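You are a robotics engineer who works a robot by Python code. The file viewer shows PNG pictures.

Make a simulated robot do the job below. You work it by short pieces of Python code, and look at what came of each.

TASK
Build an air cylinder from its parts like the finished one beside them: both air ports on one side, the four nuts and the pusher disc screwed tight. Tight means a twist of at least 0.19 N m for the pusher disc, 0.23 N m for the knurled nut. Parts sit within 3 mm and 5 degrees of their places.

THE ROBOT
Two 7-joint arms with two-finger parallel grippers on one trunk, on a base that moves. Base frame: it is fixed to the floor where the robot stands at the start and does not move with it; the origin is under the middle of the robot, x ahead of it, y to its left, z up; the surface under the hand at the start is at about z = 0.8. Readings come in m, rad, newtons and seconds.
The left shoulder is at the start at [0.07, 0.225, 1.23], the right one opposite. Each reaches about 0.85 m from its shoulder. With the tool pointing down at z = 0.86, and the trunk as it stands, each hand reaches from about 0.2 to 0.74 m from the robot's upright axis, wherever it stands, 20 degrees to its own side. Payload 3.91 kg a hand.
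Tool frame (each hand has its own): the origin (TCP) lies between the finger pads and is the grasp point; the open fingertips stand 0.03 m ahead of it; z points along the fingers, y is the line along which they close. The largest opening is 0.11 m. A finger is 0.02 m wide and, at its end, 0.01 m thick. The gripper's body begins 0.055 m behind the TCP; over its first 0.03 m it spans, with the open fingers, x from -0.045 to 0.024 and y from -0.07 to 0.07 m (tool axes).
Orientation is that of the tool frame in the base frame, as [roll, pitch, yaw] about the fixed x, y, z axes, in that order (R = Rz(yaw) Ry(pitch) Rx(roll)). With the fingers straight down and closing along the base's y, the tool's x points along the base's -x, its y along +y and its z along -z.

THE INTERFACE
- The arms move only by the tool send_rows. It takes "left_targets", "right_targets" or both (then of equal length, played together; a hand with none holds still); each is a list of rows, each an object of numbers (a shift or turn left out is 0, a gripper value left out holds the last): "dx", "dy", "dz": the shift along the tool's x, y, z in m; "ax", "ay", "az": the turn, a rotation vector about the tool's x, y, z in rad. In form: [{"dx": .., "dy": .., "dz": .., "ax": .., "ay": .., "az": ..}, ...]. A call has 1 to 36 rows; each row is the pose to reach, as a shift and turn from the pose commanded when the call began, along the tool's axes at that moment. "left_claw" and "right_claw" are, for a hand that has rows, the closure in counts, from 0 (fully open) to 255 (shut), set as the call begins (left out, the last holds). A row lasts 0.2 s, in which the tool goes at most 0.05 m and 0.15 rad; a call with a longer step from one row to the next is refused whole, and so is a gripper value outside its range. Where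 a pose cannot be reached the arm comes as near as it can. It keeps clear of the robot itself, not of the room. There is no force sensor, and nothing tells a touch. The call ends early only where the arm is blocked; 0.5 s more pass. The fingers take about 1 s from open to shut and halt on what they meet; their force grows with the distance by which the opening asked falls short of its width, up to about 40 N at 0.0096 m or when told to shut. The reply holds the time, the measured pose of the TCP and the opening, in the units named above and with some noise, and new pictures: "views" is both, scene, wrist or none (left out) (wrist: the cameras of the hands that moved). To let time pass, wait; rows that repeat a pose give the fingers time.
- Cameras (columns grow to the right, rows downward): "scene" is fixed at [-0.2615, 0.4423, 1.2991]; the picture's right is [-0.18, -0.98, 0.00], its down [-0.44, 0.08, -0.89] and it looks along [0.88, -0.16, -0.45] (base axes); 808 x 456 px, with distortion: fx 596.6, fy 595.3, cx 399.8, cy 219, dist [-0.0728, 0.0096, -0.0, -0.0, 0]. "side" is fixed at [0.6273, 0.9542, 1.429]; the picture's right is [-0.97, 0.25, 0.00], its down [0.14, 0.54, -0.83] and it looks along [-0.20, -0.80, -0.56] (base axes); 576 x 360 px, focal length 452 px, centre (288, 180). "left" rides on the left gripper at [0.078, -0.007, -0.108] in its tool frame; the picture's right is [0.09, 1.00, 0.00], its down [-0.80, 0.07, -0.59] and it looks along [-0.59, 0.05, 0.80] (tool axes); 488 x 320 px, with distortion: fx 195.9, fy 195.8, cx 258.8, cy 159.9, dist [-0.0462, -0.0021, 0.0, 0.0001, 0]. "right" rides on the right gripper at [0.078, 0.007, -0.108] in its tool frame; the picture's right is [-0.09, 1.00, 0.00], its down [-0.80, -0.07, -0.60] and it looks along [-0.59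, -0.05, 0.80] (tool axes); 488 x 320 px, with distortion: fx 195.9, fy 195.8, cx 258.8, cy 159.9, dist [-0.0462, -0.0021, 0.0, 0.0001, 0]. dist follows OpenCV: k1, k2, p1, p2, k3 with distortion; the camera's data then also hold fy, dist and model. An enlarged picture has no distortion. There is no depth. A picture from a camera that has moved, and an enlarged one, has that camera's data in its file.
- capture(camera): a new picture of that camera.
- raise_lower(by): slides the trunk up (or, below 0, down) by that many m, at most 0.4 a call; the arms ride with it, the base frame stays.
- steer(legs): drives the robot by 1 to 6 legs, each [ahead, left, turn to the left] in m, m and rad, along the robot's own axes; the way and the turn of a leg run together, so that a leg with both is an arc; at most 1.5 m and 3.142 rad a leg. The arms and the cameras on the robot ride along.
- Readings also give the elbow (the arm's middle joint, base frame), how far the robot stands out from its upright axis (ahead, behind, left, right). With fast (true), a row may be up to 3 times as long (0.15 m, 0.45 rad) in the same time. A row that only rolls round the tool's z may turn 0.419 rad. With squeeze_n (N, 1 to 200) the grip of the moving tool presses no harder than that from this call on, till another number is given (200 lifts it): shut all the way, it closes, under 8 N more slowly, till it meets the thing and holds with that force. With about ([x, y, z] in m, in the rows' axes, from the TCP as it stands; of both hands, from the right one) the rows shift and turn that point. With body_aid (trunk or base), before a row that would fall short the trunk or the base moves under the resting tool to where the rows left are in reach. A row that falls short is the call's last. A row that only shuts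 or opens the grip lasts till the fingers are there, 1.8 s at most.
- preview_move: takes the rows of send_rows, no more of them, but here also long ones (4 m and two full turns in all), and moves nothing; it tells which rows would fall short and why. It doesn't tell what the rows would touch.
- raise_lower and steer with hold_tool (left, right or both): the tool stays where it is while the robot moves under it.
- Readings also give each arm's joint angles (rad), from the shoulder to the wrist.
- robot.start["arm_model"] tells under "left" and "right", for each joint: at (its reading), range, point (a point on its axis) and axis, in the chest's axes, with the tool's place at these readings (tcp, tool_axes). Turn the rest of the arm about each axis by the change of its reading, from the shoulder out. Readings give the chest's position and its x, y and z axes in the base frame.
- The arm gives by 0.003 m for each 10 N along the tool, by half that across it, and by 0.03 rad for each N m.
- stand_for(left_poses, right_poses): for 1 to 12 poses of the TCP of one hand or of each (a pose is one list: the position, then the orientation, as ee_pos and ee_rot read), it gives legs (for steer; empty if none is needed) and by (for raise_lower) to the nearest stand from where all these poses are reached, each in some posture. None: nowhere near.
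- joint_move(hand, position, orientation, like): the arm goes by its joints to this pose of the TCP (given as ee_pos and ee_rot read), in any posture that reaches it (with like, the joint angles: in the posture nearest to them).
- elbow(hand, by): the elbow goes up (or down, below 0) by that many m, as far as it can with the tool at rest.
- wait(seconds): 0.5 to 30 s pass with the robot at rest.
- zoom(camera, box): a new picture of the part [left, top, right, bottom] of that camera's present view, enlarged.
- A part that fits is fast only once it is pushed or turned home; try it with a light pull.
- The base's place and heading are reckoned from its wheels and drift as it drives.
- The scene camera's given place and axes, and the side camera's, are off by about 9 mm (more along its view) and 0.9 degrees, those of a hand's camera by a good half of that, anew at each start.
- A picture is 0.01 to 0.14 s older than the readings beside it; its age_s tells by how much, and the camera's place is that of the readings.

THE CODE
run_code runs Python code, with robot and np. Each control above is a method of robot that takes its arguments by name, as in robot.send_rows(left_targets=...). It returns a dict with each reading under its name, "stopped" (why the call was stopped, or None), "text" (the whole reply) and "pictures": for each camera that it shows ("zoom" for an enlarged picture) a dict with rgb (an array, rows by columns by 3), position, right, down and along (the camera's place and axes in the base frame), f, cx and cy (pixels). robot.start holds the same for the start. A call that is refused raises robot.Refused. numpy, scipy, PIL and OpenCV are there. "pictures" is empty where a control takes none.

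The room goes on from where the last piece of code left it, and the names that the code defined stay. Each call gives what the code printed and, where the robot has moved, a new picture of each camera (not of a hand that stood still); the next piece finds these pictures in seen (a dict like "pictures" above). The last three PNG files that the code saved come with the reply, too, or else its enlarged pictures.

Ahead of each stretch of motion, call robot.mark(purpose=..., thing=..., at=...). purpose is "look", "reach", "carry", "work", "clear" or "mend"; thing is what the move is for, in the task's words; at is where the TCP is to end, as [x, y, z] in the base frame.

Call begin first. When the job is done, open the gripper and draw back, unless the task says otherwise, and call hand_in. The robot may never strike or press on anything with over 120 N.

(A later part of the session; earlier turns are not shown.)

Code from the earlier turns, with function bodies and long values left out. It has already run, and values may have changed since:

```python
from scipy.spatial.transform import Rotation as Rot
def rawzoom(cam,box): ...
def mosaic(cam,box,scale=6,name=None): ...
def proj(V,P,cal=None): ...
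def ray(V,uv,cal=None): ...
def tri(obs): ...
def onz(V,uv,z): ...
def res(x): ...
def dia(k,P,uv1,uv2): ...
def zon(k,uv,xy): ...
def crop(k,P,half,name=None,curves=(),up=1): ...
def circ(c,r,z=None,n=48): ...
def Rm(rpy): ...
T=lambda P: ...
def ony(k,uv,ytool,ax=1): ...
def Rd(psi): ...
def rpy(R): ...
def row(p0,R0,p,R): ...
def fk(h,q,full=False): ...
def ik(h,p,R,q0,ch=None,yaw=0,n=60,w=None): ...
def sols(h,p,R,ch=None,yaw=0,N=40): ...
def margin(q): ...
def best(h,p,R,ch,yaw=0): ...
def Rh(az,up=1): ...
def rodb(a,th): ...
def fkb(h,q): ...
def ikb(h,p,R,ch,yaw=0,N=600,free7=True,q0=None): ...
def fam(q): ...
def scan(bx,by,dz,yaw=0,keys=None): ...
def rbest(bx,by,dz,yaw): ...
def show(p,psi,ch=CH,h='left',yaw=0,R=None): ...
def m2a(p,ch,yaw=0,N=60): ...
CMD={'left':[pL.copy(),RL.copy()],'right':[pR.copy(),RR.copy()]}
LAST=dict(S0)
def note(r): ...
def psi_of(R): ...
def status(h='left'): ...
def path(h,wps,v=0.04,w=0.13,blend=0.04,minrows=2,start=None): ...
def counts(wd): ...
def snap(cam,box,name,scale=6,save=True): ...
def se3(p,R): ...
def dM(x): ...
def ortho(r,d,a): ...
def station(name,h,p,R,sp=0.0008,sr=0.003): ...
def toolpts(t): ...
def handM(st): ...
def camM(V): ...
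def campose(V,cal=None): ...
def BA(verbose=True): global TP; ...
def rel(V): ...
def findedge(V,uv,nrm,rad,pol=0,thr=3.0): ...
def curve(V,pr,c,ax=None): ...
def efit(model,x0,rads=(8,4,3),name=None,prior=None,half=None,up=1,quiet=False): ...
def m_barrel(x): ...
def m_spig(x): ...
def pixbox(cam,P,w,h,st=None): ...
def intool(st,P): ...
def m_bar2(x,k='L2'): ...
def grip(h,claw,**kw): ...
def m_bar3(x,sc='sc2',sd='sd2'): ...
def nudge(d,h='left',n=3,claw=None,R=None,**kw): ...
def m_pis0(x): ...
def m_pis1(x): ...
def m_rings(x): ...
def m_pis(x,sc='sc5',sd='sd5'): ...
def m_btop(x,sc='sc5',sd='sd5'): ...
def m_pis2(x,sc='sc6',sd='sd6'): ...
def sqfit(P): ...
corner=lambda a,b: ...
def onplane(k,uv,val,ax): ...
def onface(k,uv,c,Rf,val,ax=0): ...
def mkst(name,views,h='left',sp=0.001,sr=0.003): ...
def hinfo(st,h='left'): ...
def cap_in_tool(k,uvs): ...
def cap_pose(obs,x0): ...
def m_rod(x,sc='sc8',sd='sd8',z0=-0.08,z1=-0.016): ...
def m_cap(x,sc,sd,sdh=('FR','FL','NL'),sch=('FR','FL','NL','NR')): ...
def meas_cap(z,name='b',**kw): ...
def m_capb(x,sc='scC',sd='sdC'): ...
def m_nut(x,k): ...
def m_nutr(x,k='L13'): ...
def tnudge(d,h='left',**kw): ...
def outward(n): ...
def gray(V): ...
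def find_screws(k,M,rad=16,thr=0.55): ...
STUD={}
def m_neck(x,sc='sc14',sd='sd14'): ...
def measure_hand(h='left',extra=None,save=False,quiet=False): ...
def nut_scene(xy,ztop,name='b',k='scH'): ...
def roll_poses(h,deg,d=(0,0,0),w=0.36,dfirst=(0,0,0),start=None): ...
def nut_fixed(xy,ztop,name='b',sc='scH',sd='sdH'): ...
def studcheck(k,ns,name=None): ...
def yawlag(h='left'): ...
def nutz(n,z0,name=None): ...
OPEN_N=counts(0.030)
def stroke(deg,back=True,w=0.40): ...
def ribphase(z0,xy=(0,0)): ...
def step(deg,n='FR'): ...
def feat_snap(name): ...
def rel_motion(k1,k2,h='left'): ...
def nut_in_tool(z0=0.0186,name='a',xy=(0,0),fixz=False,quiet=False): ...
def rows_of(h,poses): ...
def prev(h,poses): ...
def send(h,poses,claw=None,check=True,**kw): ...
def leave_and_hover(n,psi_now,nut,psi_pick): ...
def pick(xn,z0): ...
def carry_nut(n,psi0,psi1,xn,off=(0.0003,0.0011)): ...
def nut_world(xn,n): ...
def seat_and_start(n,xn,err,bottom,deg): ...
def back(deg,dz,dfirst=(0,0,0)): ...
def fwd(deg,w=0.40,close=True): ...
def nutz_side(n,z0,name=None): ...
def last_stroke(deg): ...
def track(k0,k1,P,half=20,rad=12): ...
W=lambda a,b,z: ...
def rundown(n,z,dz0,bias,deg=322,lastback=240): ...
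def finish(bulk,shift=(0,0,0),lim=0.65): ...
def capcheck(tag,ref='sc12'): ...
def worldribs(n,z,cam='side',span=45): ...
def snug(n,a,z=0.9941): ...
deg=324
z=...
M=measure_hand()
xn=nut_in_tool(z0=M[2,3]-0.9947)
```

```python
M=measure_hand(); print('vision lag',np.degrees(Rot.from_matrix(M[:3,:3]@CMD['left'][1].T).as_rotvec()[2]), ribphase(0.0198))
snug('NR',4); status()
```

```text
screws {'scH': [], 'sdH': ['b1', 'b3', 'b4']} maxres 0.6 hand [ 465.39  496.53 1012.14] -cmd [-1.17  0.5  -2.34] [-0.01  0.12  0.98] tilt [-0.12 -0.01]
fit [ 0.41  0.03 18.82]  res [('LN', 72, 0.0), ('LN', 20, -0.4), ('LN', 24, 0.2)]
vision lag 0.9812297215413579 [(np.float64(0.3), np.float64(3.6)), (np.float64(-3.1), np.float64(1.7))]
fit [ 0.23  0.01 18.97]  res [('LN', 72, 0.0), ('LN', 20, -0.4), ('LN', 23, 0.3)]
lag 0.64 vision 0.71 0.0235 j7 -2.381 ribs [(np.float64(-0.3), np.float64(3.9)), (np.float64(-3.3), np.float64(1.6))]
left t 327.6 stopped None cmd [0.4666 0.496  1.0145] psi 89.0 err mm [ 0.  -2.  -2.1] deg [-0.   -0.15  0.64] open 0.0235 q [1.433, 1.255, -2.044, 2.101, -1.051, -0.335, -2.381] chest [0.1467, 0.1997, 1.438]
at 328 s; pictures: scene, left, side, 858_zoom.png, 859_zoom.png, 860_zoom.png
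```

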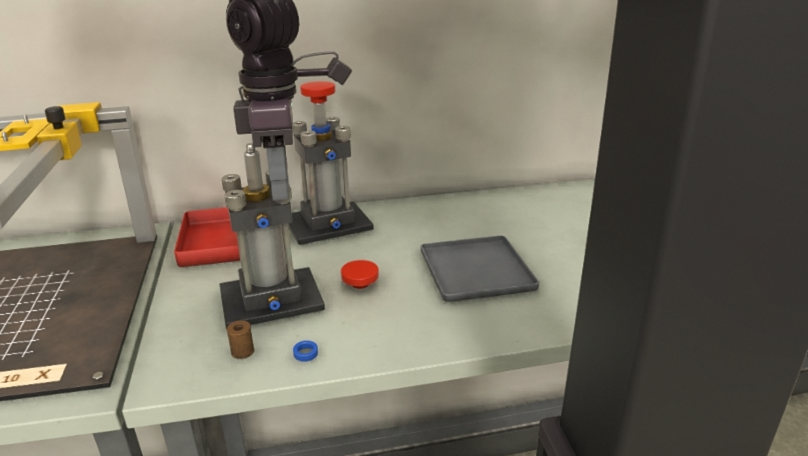

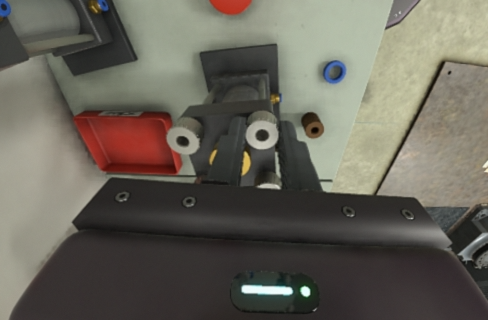

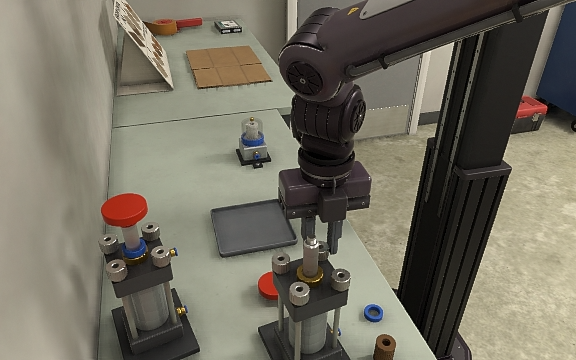

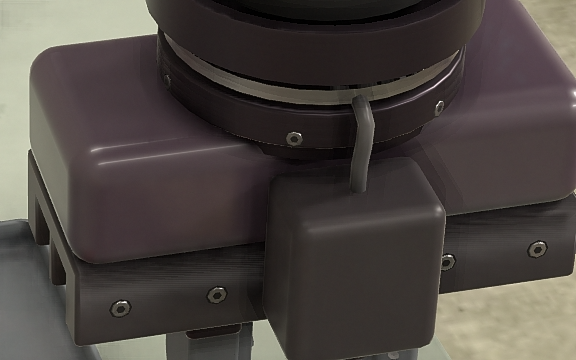

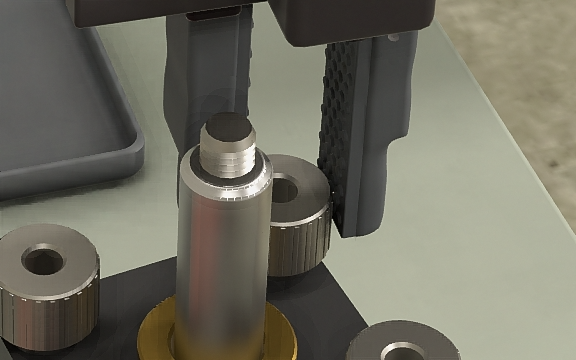

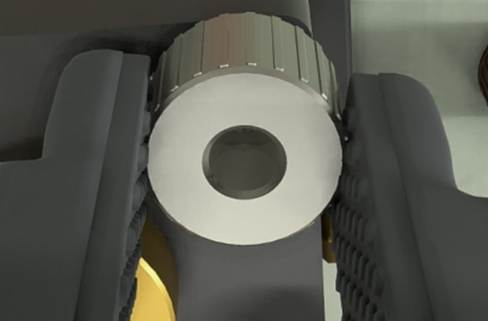

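```python
snug('NR',8); status()
```

```text
fit [ 0.29  0.01 18.86]  res [('LN', 72, -0.0), ('LN', 20, -0.3), ('LN', 24, 0.3)]
lag 0.57 vision 0.63 0.0235 j7 -2.525 ribs [(np.float64(-0.9), np.float64(4.6)), (np.float64(-3.8), np.float64(1.8))]
left t 328.4 stopped None cmd [0.4666 0.496  1.0145] psi 81.0 err mm [ 0.2 -1.9 -2.1] deg [-0.18 -0.06  0.57] open 0.0235 q [1.436, 1.257, -2.047, 2.1, -1.047, -0.33, -2.525] chest [0.1467, 0.1994, 1.4379]
at 328 s; pictures: scene, left, side, 866_zoom.png, 867_zoom.png, 868_zoom.png
```

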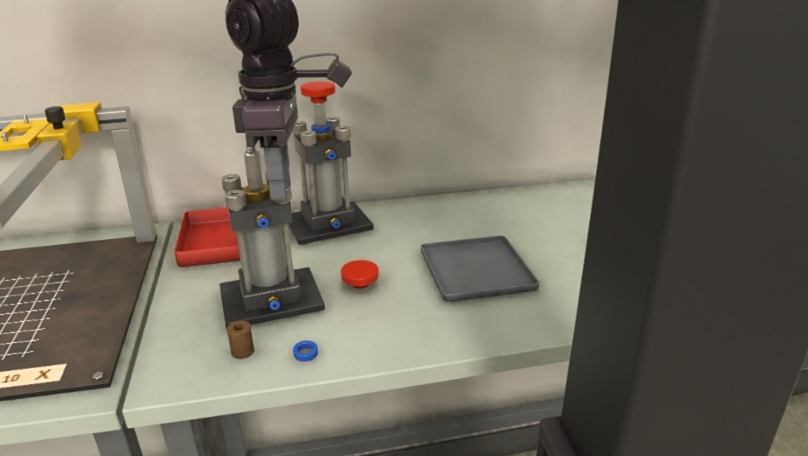

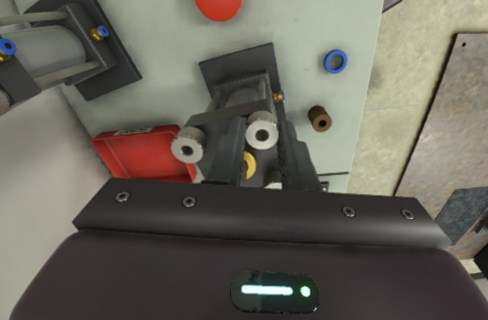

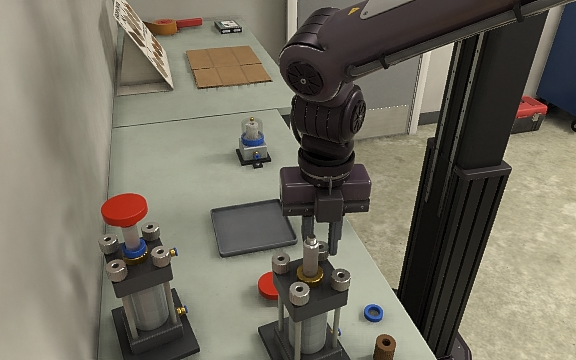

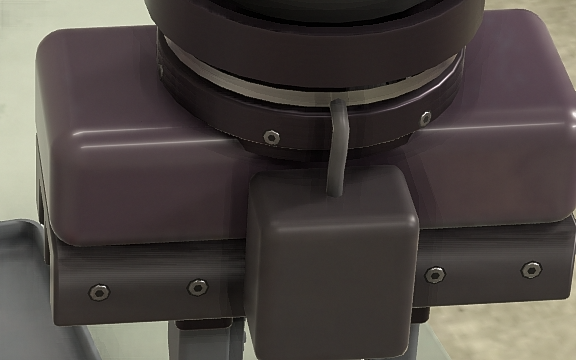

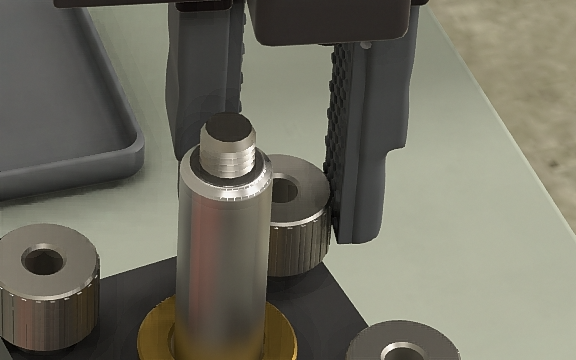

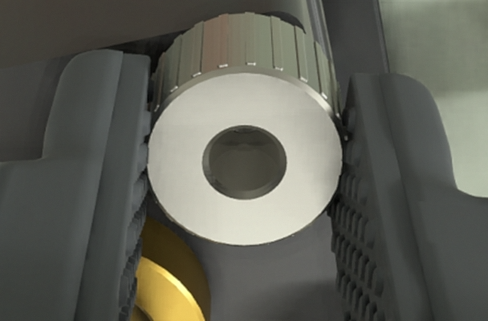

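```python
snug('NR',15); status()
```

```text
fit [ 0.14 -0.01 18.83]  res [('LN', 72, -0.0), ('LN', 20, -0.3), ('LN', 23, 0.2)]
lag 0.55 vision 0.81 0.0235 j7 -2.787 ribs [(np.float64(-1.8), np.float64(5.1)), (np.float64(-4.6), np.float64(1.7))]
left t 329.3 stopped None cmd [0.4666 0.496  1.0145] psi 66.0 err mm [ 0.3 -2.1 -2.1] deg [-0.26 -0.17  0.55] open 0.0235 q [1.44, 1.258, -2.053, 2.101, -1.044, -0.332, -2.787] chest [0.146, 0.198, 1.439]
at 329 s; pictures: scene, left, side, 874_zoom.png, 875_zoom.png, 876_zoom.png
```

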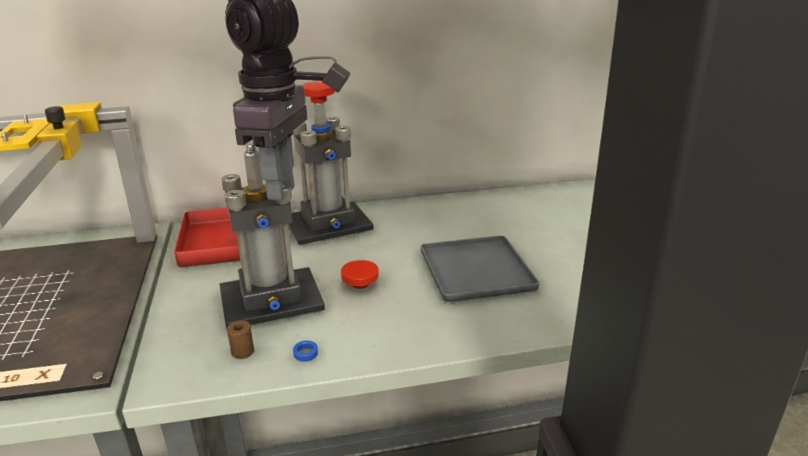

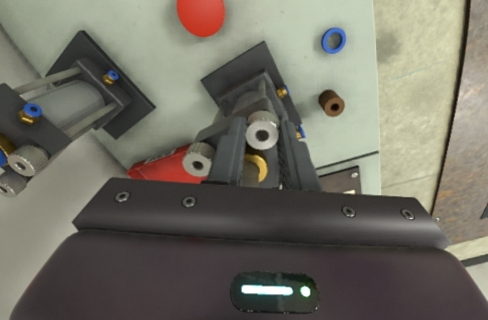

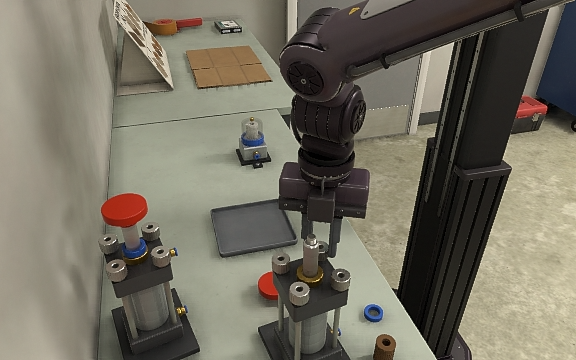

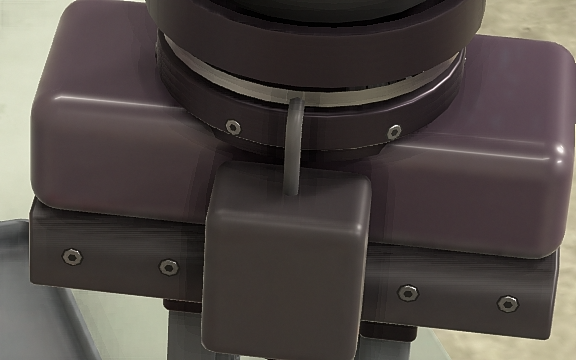

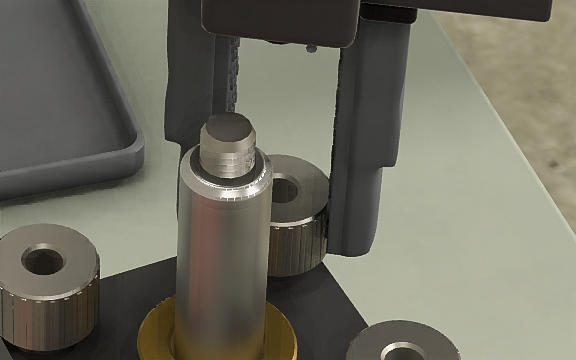

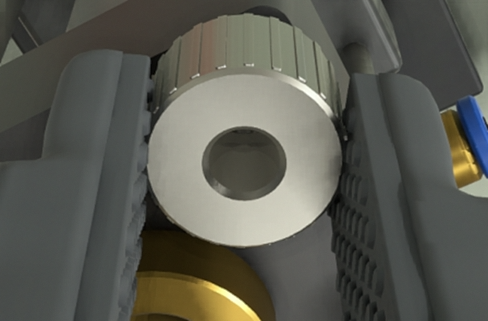

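```python
l0=yawlag(); grip('left',OPEN_N); print('lag before %.2f after %.2f'%(l0,yawlag())); status()
M=measure_hand(); nutz_side('NR',0.9942); 
for n in STUD: nutz(n,0.9941)
```

```text
lag before 0.55 after -0.02
left t 330.7 stopped None cmd [0.4666 0.496  1.0145] psi 66.0 err mm [-1.4 -1.9 -1. ] deg [-0.24 -0.12 -0.02] open 0.0303 q [1.442, 1.26, -2.051, 2.103, -1.047, -0.328, -2.8] chest [0.1464, 0.1977, 1.4383]
screws {'scH': ['s1', 's2', 's3', 's4'], 'sdH': ['b1', 'b2', 'b3', 'b4']} maxres 0.7 hand [ 464.99  495.26 1014.11] -cmd [-1.58 -0.78 -0.37] [-0.43 -0.05  0.06] tilt [ 0.05 -0.43]
nut NR side dx 0.03 top 994.22
nut NL dy 0.18 top 994.23
nut NR dy 0.03 top 994.15
nut FL dy 0.08 top 994.08
nut FR dy 0.30 top 994.10
at 331 s; pictures: scene, left, side, 885_zoom.png, 886_zoom.png, 887_zoom.png
```

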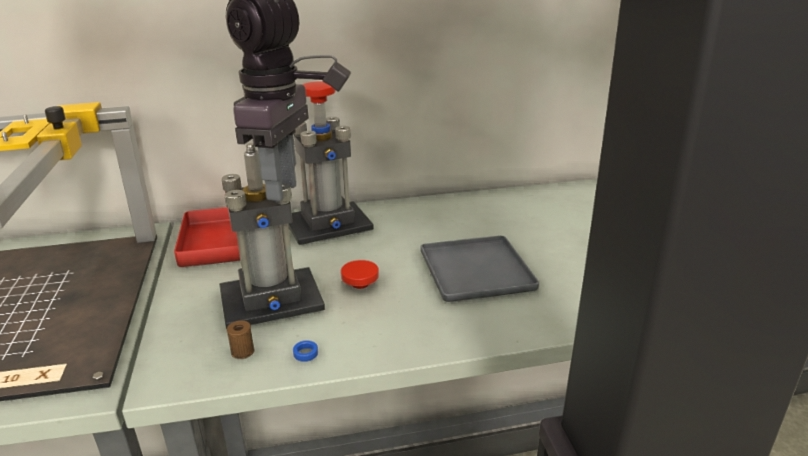

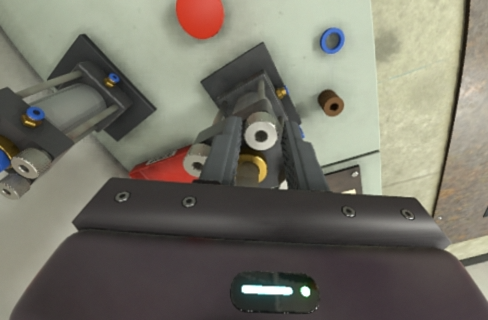

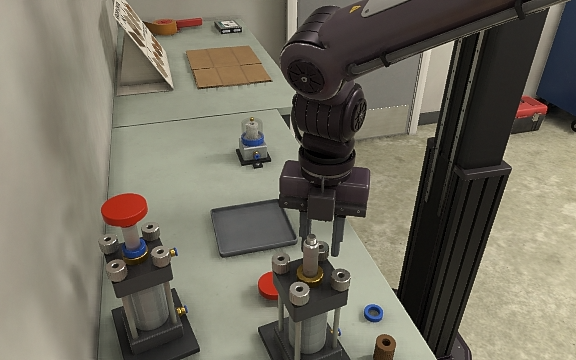

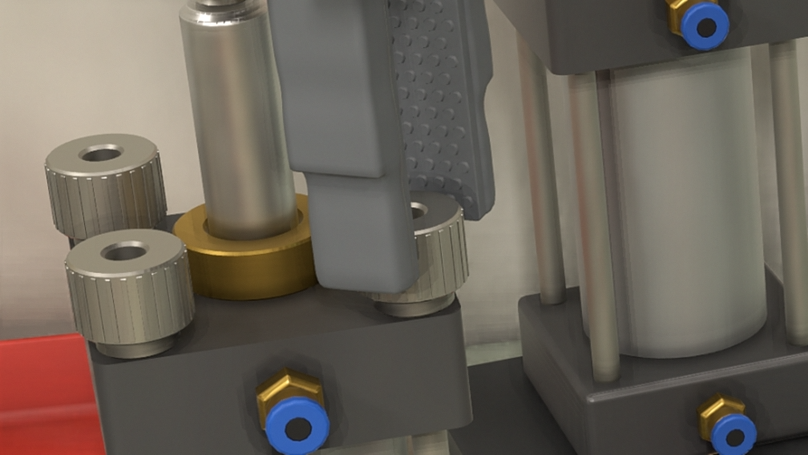

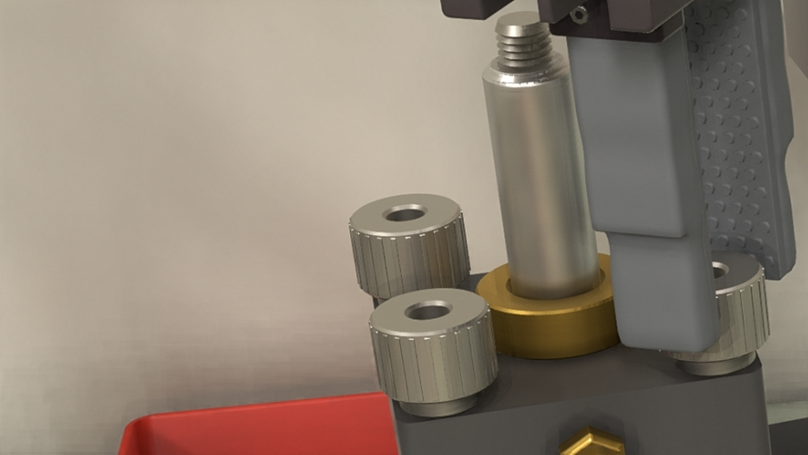

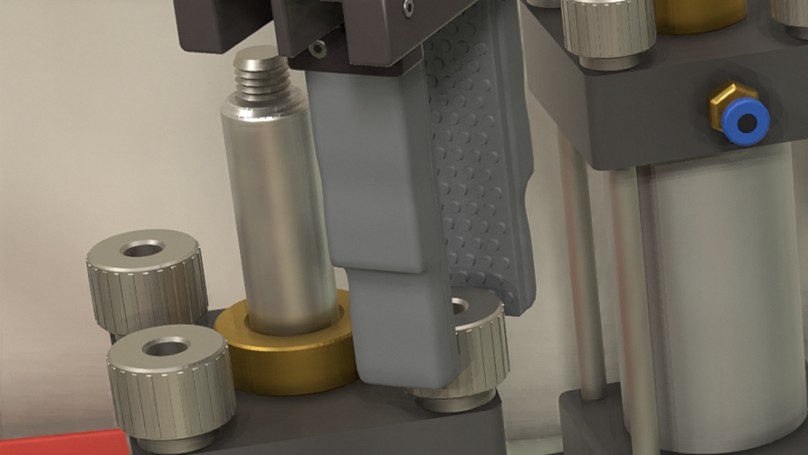

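```python
back(61,0.0,dfirst=(0.0008,0.0003,0.0)); print('free lag %.2f'%yawlag())
grip('left',255,squeeze_n=200)
print('closed lag %.2f'%yawlag(),LAST['left_opening'],ribphase(0.0198))
snug('NR',24); status()
```

```text
back: open 0.0303 j7 -1.761 [-1.7  2.1 -1.4]
free lag 0.23
fit [-0.31  0.04 19.76]  res [('LN', 65, -0.1), ('LN', 20, 0.1), ('LN', 15, 0.1)]
closed lag -0.34 0.0234 [(np.float64(-1.1), np.float64(1.2)), (np.float64(-5.3), np.float64(1.8))]
fit [-0.42  0.04 20.14]  res [('LN', 72, -0.0), ('LN', 20, -0.5), ('LN', 24, 0.2)]
lag 0.85 vision 0.84 0.0234 j7 -2.159 ribs [(np.float64(-2.3), np.float64(1.7)), (np.float64(-6.2), np.float64(1.9))]
left t 333.6 stopped None cmd [0.4674 0.4963 1.0145] psi 103.0 err mm [-0.9 -2.  -1. ] deg [-0.12  0.24  0.85] open 0.0234 q [1.326, 1.258, -1.939, 2.075, -1.063, -0.344, -2.159] chest [0.1465, 0.1981, 1.4463]
at 334 s; pictures: scene, left, side, 897_zoom.png, 898_zoom.png, 899_zoom.png
```

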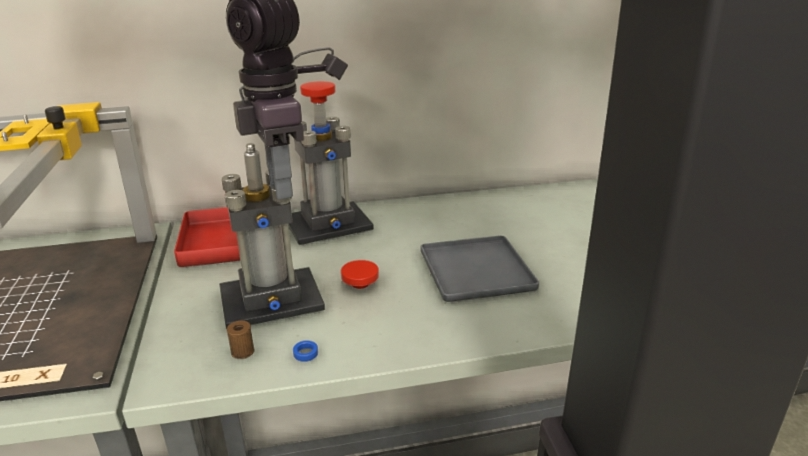

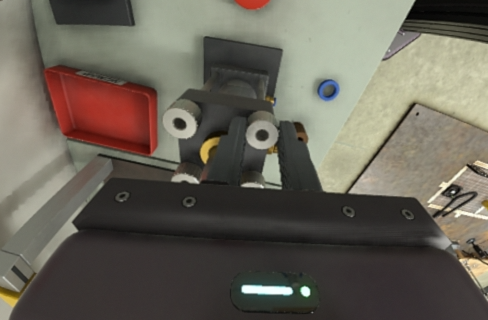

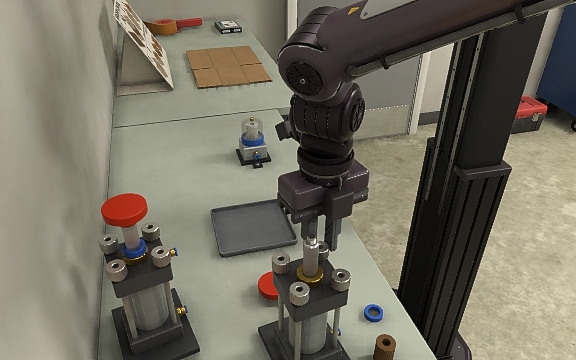

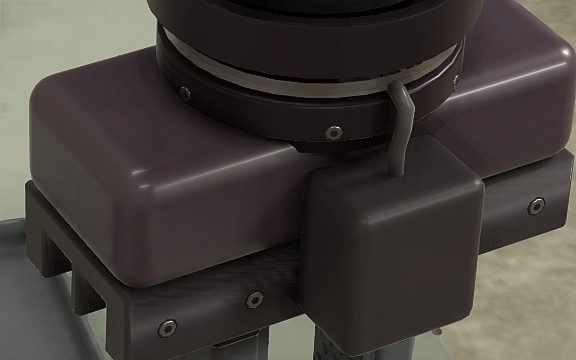

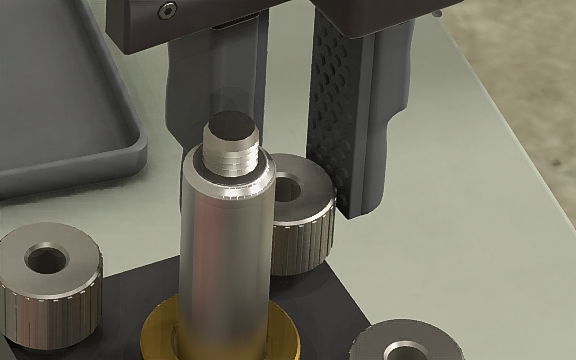

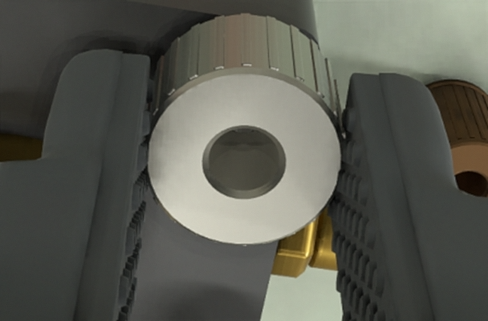

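```python
ROD=np.array([0.4914,0.5305])
def rodclear(poses,w=0.0303):
    out=[]
    for p,R in poses:
        q=R.T@(np.r_[ROD,p[2]]-p); dx=max(abs(q[0])-0.013,0); ay=abs(q[1]); dy=max(w/2-ay,ay-w/2-0.0145,0)
        out.append(np.hypot(dx,dy)-0.010 if p[2]-0.0276<1.050 else 0.1)
    return round(min(out)*1000,1)
l0=yawlag(); robot.mark(purpose="reach",thing="knurled nut",at=[0.526,0.507,1.0145])
grip('left',OPEN_N); print('lag before %.2f after %.2f'%(l0,yawlag()))
p0,R0=CMD['left']; t=np.r_[STUD['FR']+[0.0008,0.0008],1.0148]; o=outward('FR')
mid=(p0+t)/2+np.r_[0.001,-0.005,0.016]
ps=path('left',[(p0+[0,0,0.016],Rd(103)),(mid,Rd(106)),(t+[0,0,0.016],Rd(140)),(t,Rd(160))],v=0.025,w=0.14,blend=0.006)
print(len(ps),rodclear(ps)); 
for p,R in ps: print(np.round(p*1000,1),round(psi_of(R)))
send('left',ps); status(); measure_hand()
```

```text
lag before 0.85 after 0.22
11 5.0
[ 467.4  496.3 1022.1] 103
[ 479.6  496.5 1030.5] 104
[ 499.8  497.4 1030.7] 108
[ 506.2  499.7 1030.7] 116
[ 512.6  502.  1030.7] 124
[ 519.   504.3 1030.8] 131
[ 525.3  506.6 1030.7] 139
[ 526.1  506.9 1025.4] 147
[ 526.1  506.9 1019.5] 154
[ 526.1  506.9 1016. ] 159
[ 526.1  506.9 1014.8] 160
left t 337.2 stopped None cmd [0.5261 0.5069 1.0148] psi 160.0 err mm [-0.2 -3.6  1.4] deg [-0.35  0.31  0.  ] open 0.0305 q [1.316, 1.155, -1.848, 1.881, -1.105, -0.243, -1.239] chest [0.1447, 0.1971, 1.4461]
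screws {'scH': ['b1', 'b2', 'b4'], 'sdH': []} maxres 0.2 hand [ 524.77  506.07 1014.39] -cmd [-1.34 -0.87 -0.41] [-0.32  0.29  0.02] tilt [-0.29 -0.32]
at 337 s; pictures: scene, left, side, 905_zoom.png, 906_zoom.png, 907_zoom.png
```

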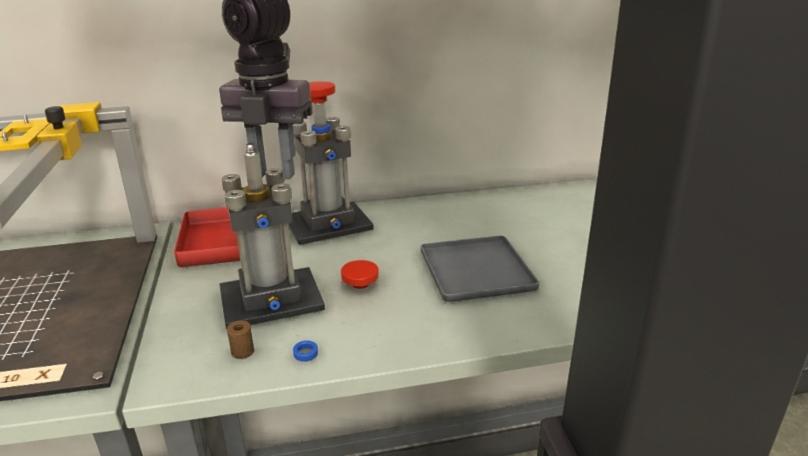

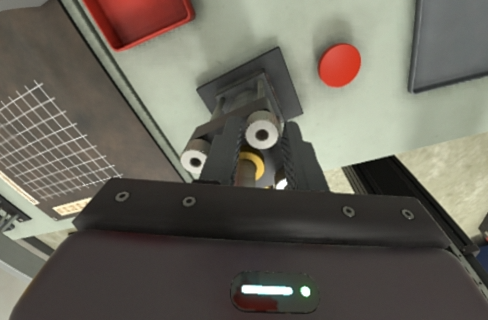

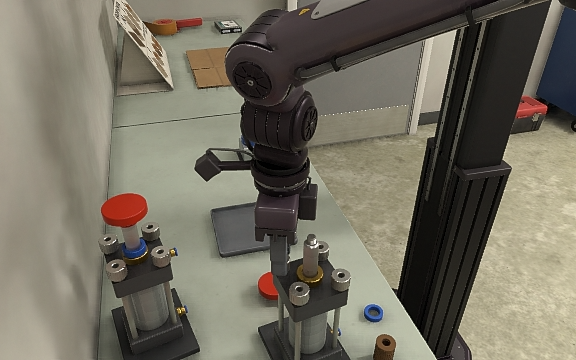

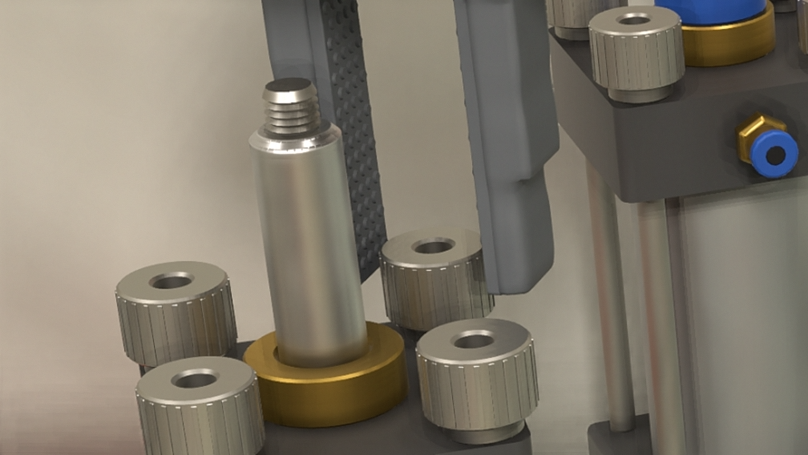

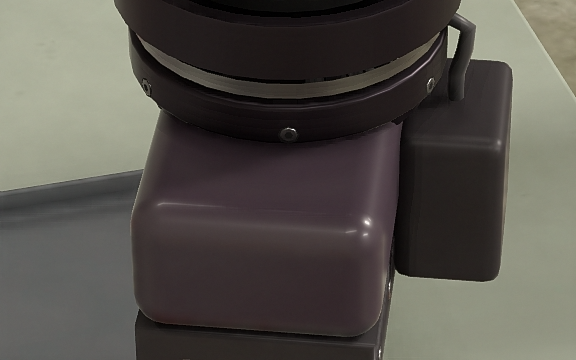

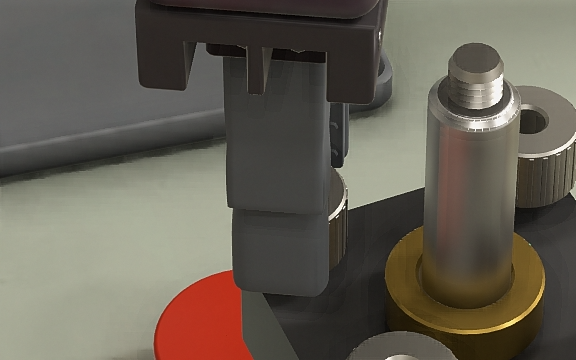

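```python
robot.mark(purpose="work",thing="knurled nut",at=[0.526,0.507,1.0145])
send('left',[(CMD['left'][0]+[0.0003,0,-0.0004],CMD['left'][1])],claw=255,squeeze_n=200,check=False)
print('closed lag %.2f'%yawlag(),LAST['left_opening'],ribphase(0.0198))
snug('FR',20); status()
```

```text
fit [-0.56  0.05 22.6 ]  res [('LN', 72, 0.0), ('LN', 20, -0.3), ('LN', 24, 0.1)]
closed lag 0.00 0.0233 [(np.float64(5.4), np.float64(1.0)), (np.float64(-2.6), np.float64(1.2))]
fit [-1.78  0.02 21.71]  res [('LN', 55, -0.1), ('LN', 20, 0.2), ('LN', 21, -0.0)]
lag 0.52 vision 0.63 0.0238 j7 -1.573 ribs [(np.float64(-0.8), np.float64(0.4)), (np.float64(-5.8), np.float64(1.1))]
left t 339.6 stopped None cmd [0.5264 0.5069 1.0144] psi 140.0 err mm [-0.4 -3.1  0. ] deg [-0.09  0.3   0.52] open 0.0238 q [1.332, 1.148, -1.864, 1.881, -1.105, -0.243, -1.573] chest [0.1454, 0.1964, 1.446]
at 340 s; pictures: scene, left, side, 915_zoom.png, 916_zoom.png, 917_zoom.png
```

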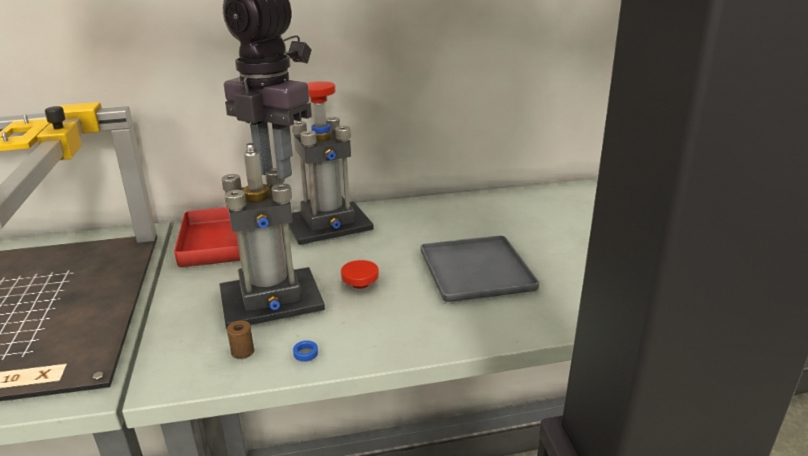

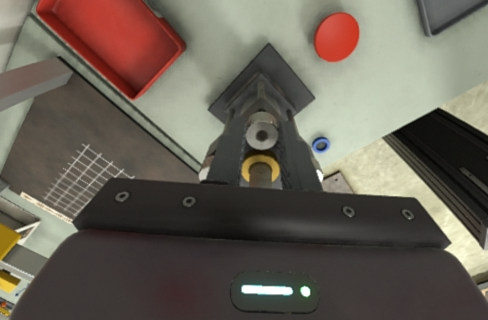

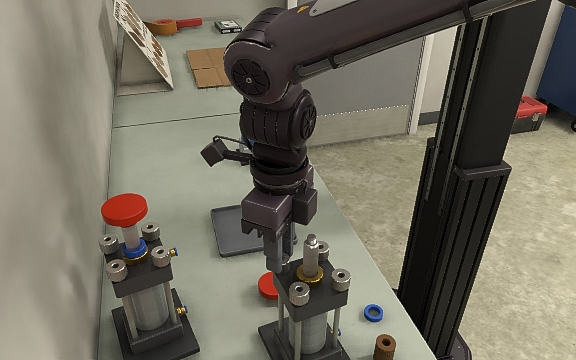

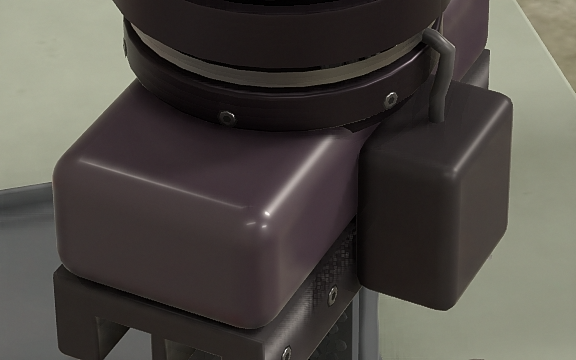

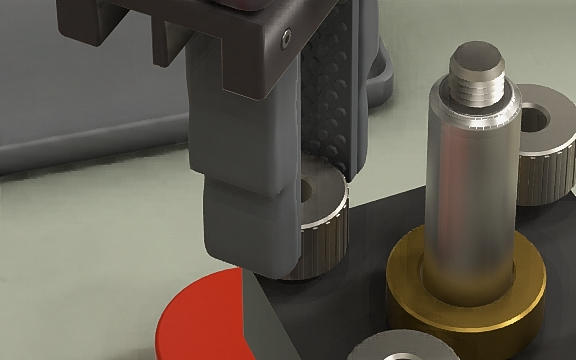

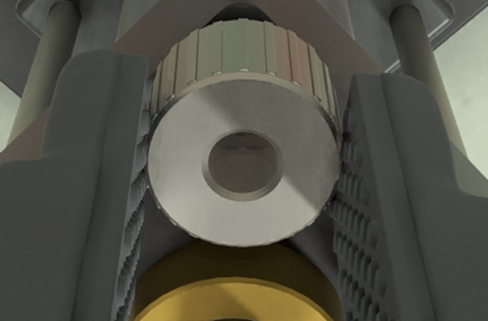

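```python
print(worldribs('FR',0.9941)); snug('FR',12); print(worldribs('FR',0.9941)); status()
```

```text
[(-4.7, 4.4), (-4.1, 0.9)]
fit [-1.5   0.01 21.48]  res [('LN', 72, -0.0), ('LN', 20, -0.2), ('LN', 22, 0.1)]
lag 0.66 vision 0.71 0.0237 j7 -1.777 ribs [(np.float64(1.3), np.float64(0.5)), (np.float64(-2.5), np.float64(1.2))]
[(-4.8, 6.5), (-1.8, 0.7)]
left t 340.5 stopped None cmd [0.5264 0.5069 1.0144] psi 128.0 err mm [-0.8 -3.1 -0.4] deg [0.01 0.27 0.66] open 0.0237 q [1.34, 1.15, -1.876, 1.885, -1.101, -0.243, -1.777] chest [0.1456, 0.1967, 1.4468]
at 341 s; pictures: scene, left, side, 925_zoom.png, 926_zoom.png, 927_zoom.png
```

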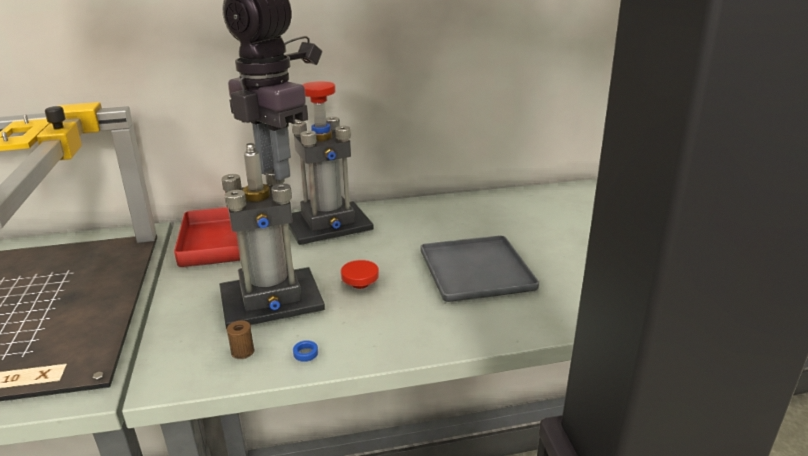

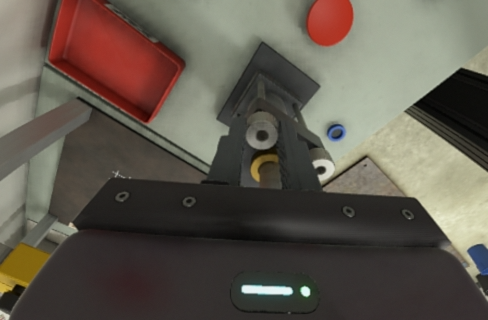

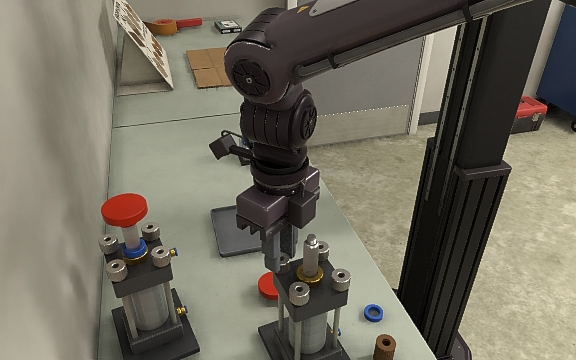

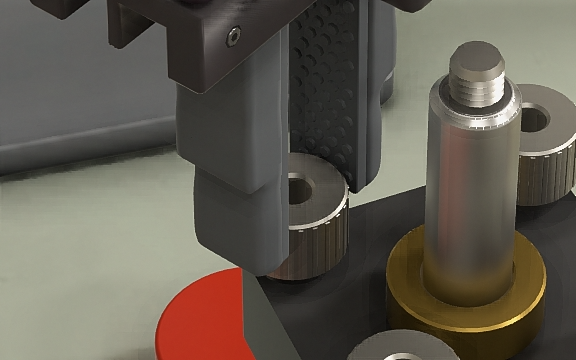

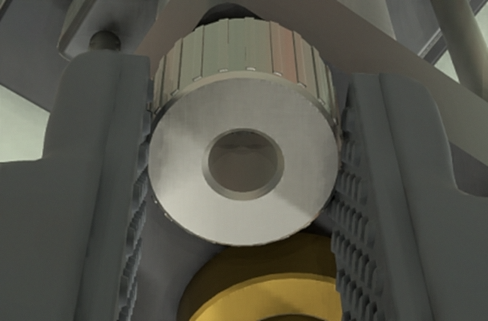

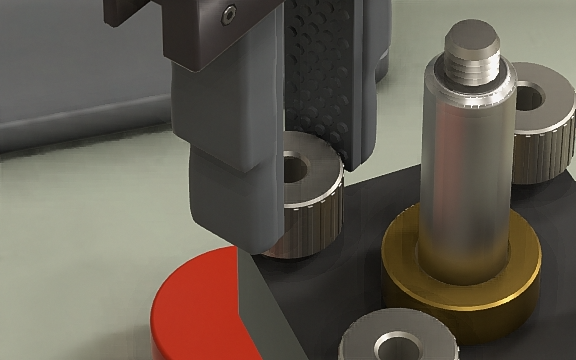

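```python
l0=yawlag(); robot.mark(purpose="reach",thing="knurled nut",at=[0.4565,0.5557,1.0135])
grip('left',counts(0.035)); print('lag before %.2f after %.2f'%(l0,yawlag()),LAST['left_opening'])
p0,R0=CMD['left']; t=np.r_[STUD['NL']+[0.0009,0.0009],1.0138]
ps=path('left',[(p0+[0,0,0.017],Rd(141)),(t+[0,0,0.017],Rd(146)),(t,Rd(160))],v=0.025,w=0.14,blend=0.006)
print(len(ps),rodclear(ps,0.035)); 
for p,R in ps: print(np.round(p*1000,1),round(psi_of(R)))
assert rodclear(ps,0.035)>4
send('left',ps); status(); measure_hand(); print(worldribs('NL',0.9942),worldribs('NL',0.9942,'scene'))
```

```text
lag before 0.66 after 0.03 0.0352
9 6.5
[ 526.4  506.9 1017.6] 130
[ 526.4  506.9 1025.4] 136
[ 516.3  514.  1031.3] 142
[ 496.6  527.9 1031.1] 143
[ 476.9  541.7 1031. ] 145
[ 457.5  555.3 1030. ] 147
[ 456.8  555.8 1021. ] 154
[ 456.8  555.8 1015.6] 159
[ 456.8  555.8 1013.8] 160
left t 343.7 stopped None cmd [0.4568 0.5558 1.0138] psi 160.0 err mm [-0.4 -2.1 -1.2] deg [-0.41 -0.03  0.06] open 0.0352 q [1.248, 1.438, -1.864, 2.04, -1.019, -0.297, -1.398] chest [0.1459, 0.1968, 1.4473]
screws {'scH': ['b1', 'b2', 'b4'], 'sdH': []} maxres 0.1 hand [ 456.65  555.18 1013.63] -cmd [-0.1  -0.66 -0.17] [-0.4  -0.03  0.06] tilt [ 0.03 -0.4 ]
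[(-5.8, 0.3), (-7.2, 0.0)] [(1.9, 5.9), (3.3, 0.9)]
at 344 s; pictures: scene, left, side, 935_zoom.png, 936_zoom.png, 937_zoom.png
```

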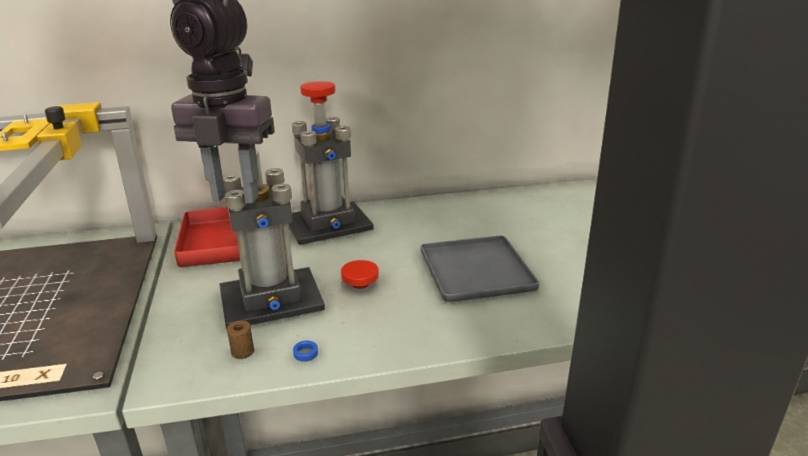

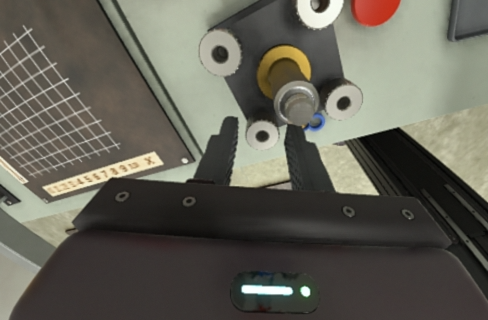

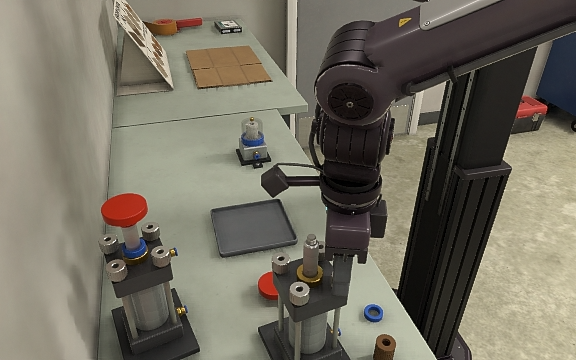

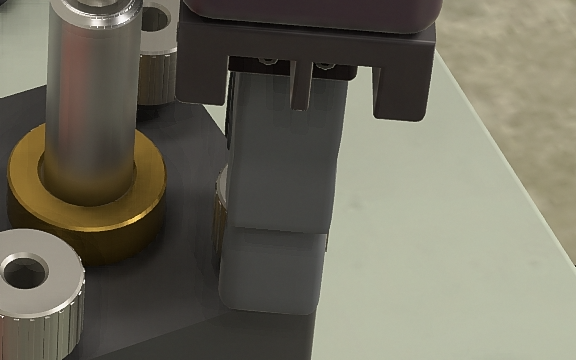

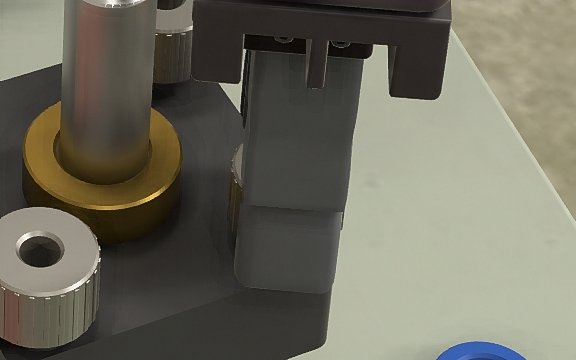

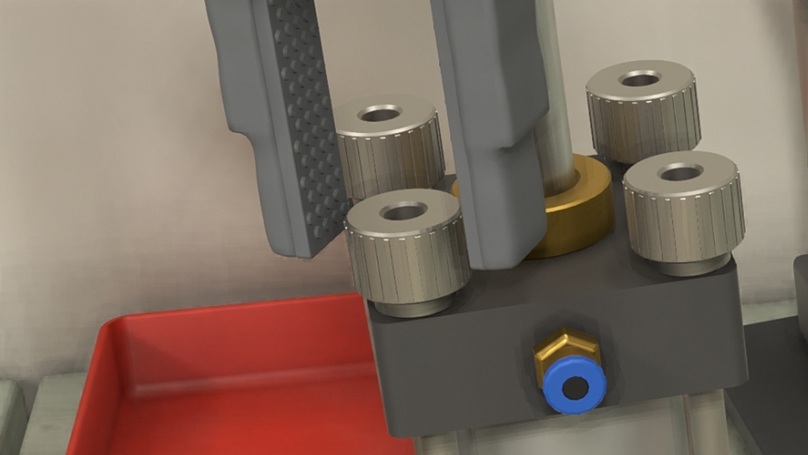

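```python
robot.mark(purpose="work",thing="knurled nut",at=[0.4562,0.5556,1.0135])
send('left',[(CMD['left'][0]+[-0.0006,-0.0002,0],CMD['left'][1])],claw=255,squeeze_n=200,check=False)
print('closed lag %.2f'%yawlag(),LAST['left_opening'],worldribs('NL',0.9942,'scene'))
snug('NL',20); print(worldribs('NL',0.9942,'scene')); status()
```

```text
closed lag 0.06 0.0234 [(1.8, 6.4), (4.3, 0.8)]
fit [-0.19  0.02 18.65]  res [('LN', 60, -0.2), ('LN', 20, 0.5), ('LN', 18, -0.1)]
lag 0.18 vision 0.81 0.0233 j7 -1.737 ribs [(np.float64(3.6), np.float64(4.4)), (np.float64(-2.0), np.float64(0.0))]
[(2.0, 5.0), (3.7, 0.3)]
left t 345.5 stopped None cmd [0.4562 0.5556 1.0138] psi 140.0 err mm [ 0.  -2.3 -1.5] deg [-0.17  0.21  0.18] open 0.0233 q [1.241, 1.433, -1.857, 2.04, -1.028, -0.302, -1.737] chest [0.1463, 0.197, 1.4473]
at 345 s; pictures: scene, left, side, 946_zoom.png, 947_zoom.png, 948_zoom.png
```

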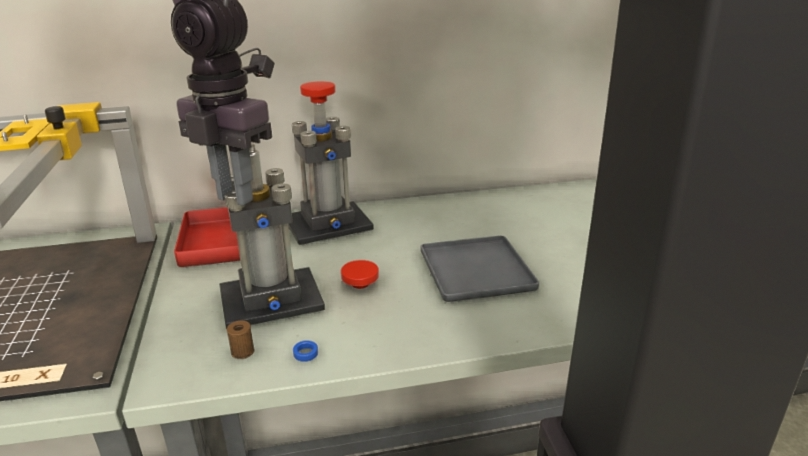

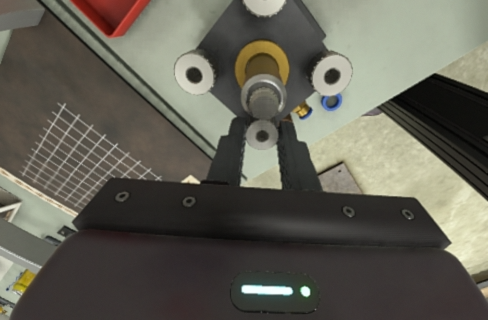

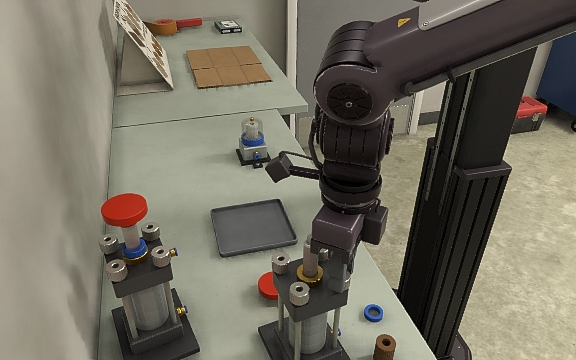

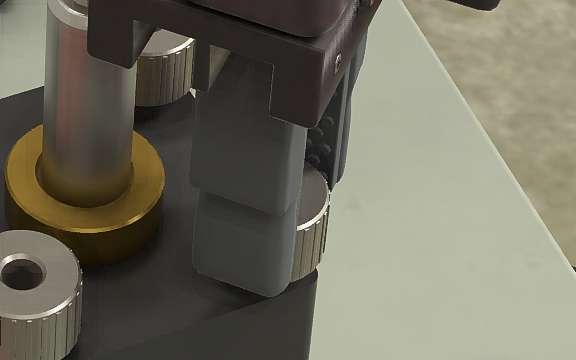

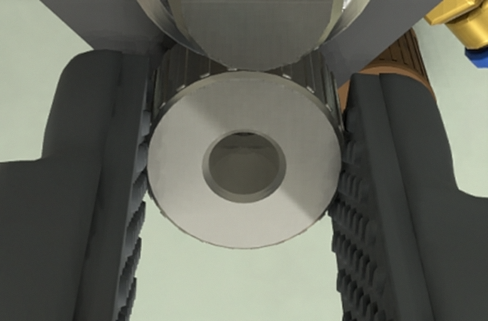

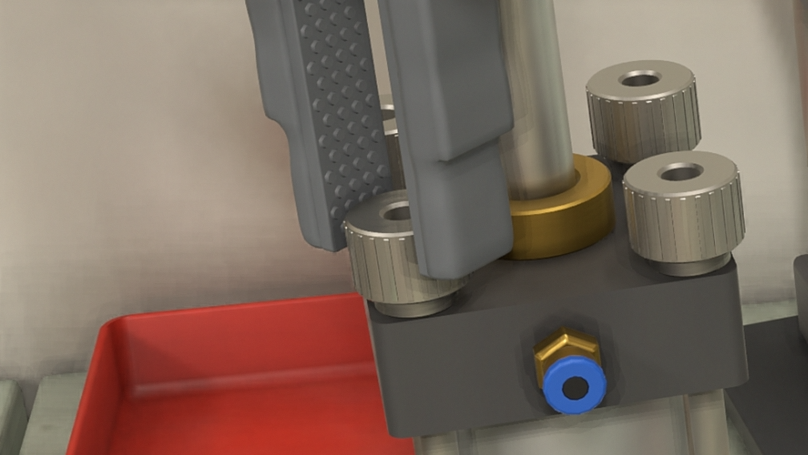

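```python
M=measure_hand(); 
snug('NL',7); print(worldribs('NL',0.9942,'scene')); status()
```

```text
screws {'scH': ['b1', 'b2', 'b4'], 'sdH': []} maxres 0.4 hand [ 455.05  555.14 1013.61] -cmd [-1.1  -0.49 -0.19] [-0.12  0.18  0.81] tilt [-0.17 -0.12]
fit [ 0.11 -0.02 18.75]  res [('LN', 66, -0.2), ('LN', 20, 0.5), ('LN', 17, -0.1)]
lag 0.65 vision 1.05 0.0233 j7 -1.852 ribs [(np.float64(-3.2), np.float64(7.0)), (np.float64(-1.8), np.float64(0.3))]
[(2.0, 4.4), (4.4, 0.4)]
left t 346.2 stopped None cmd [0.4562 0.5556 1.0138] psi 133.0 err mm [-0.3 -2.1 -1.5] deg [-0.02  0.19  0.65] open 0.0233 q [1.239, 1.433, -1.855, 2.04, -1.03, -0.304, -1.852] chest [0.1464, 0.1974, 1.4469]
at 346 s; pictures: scene, left, side, 959_zoom.png, 960_zoom.png, 961_zoom.png
```

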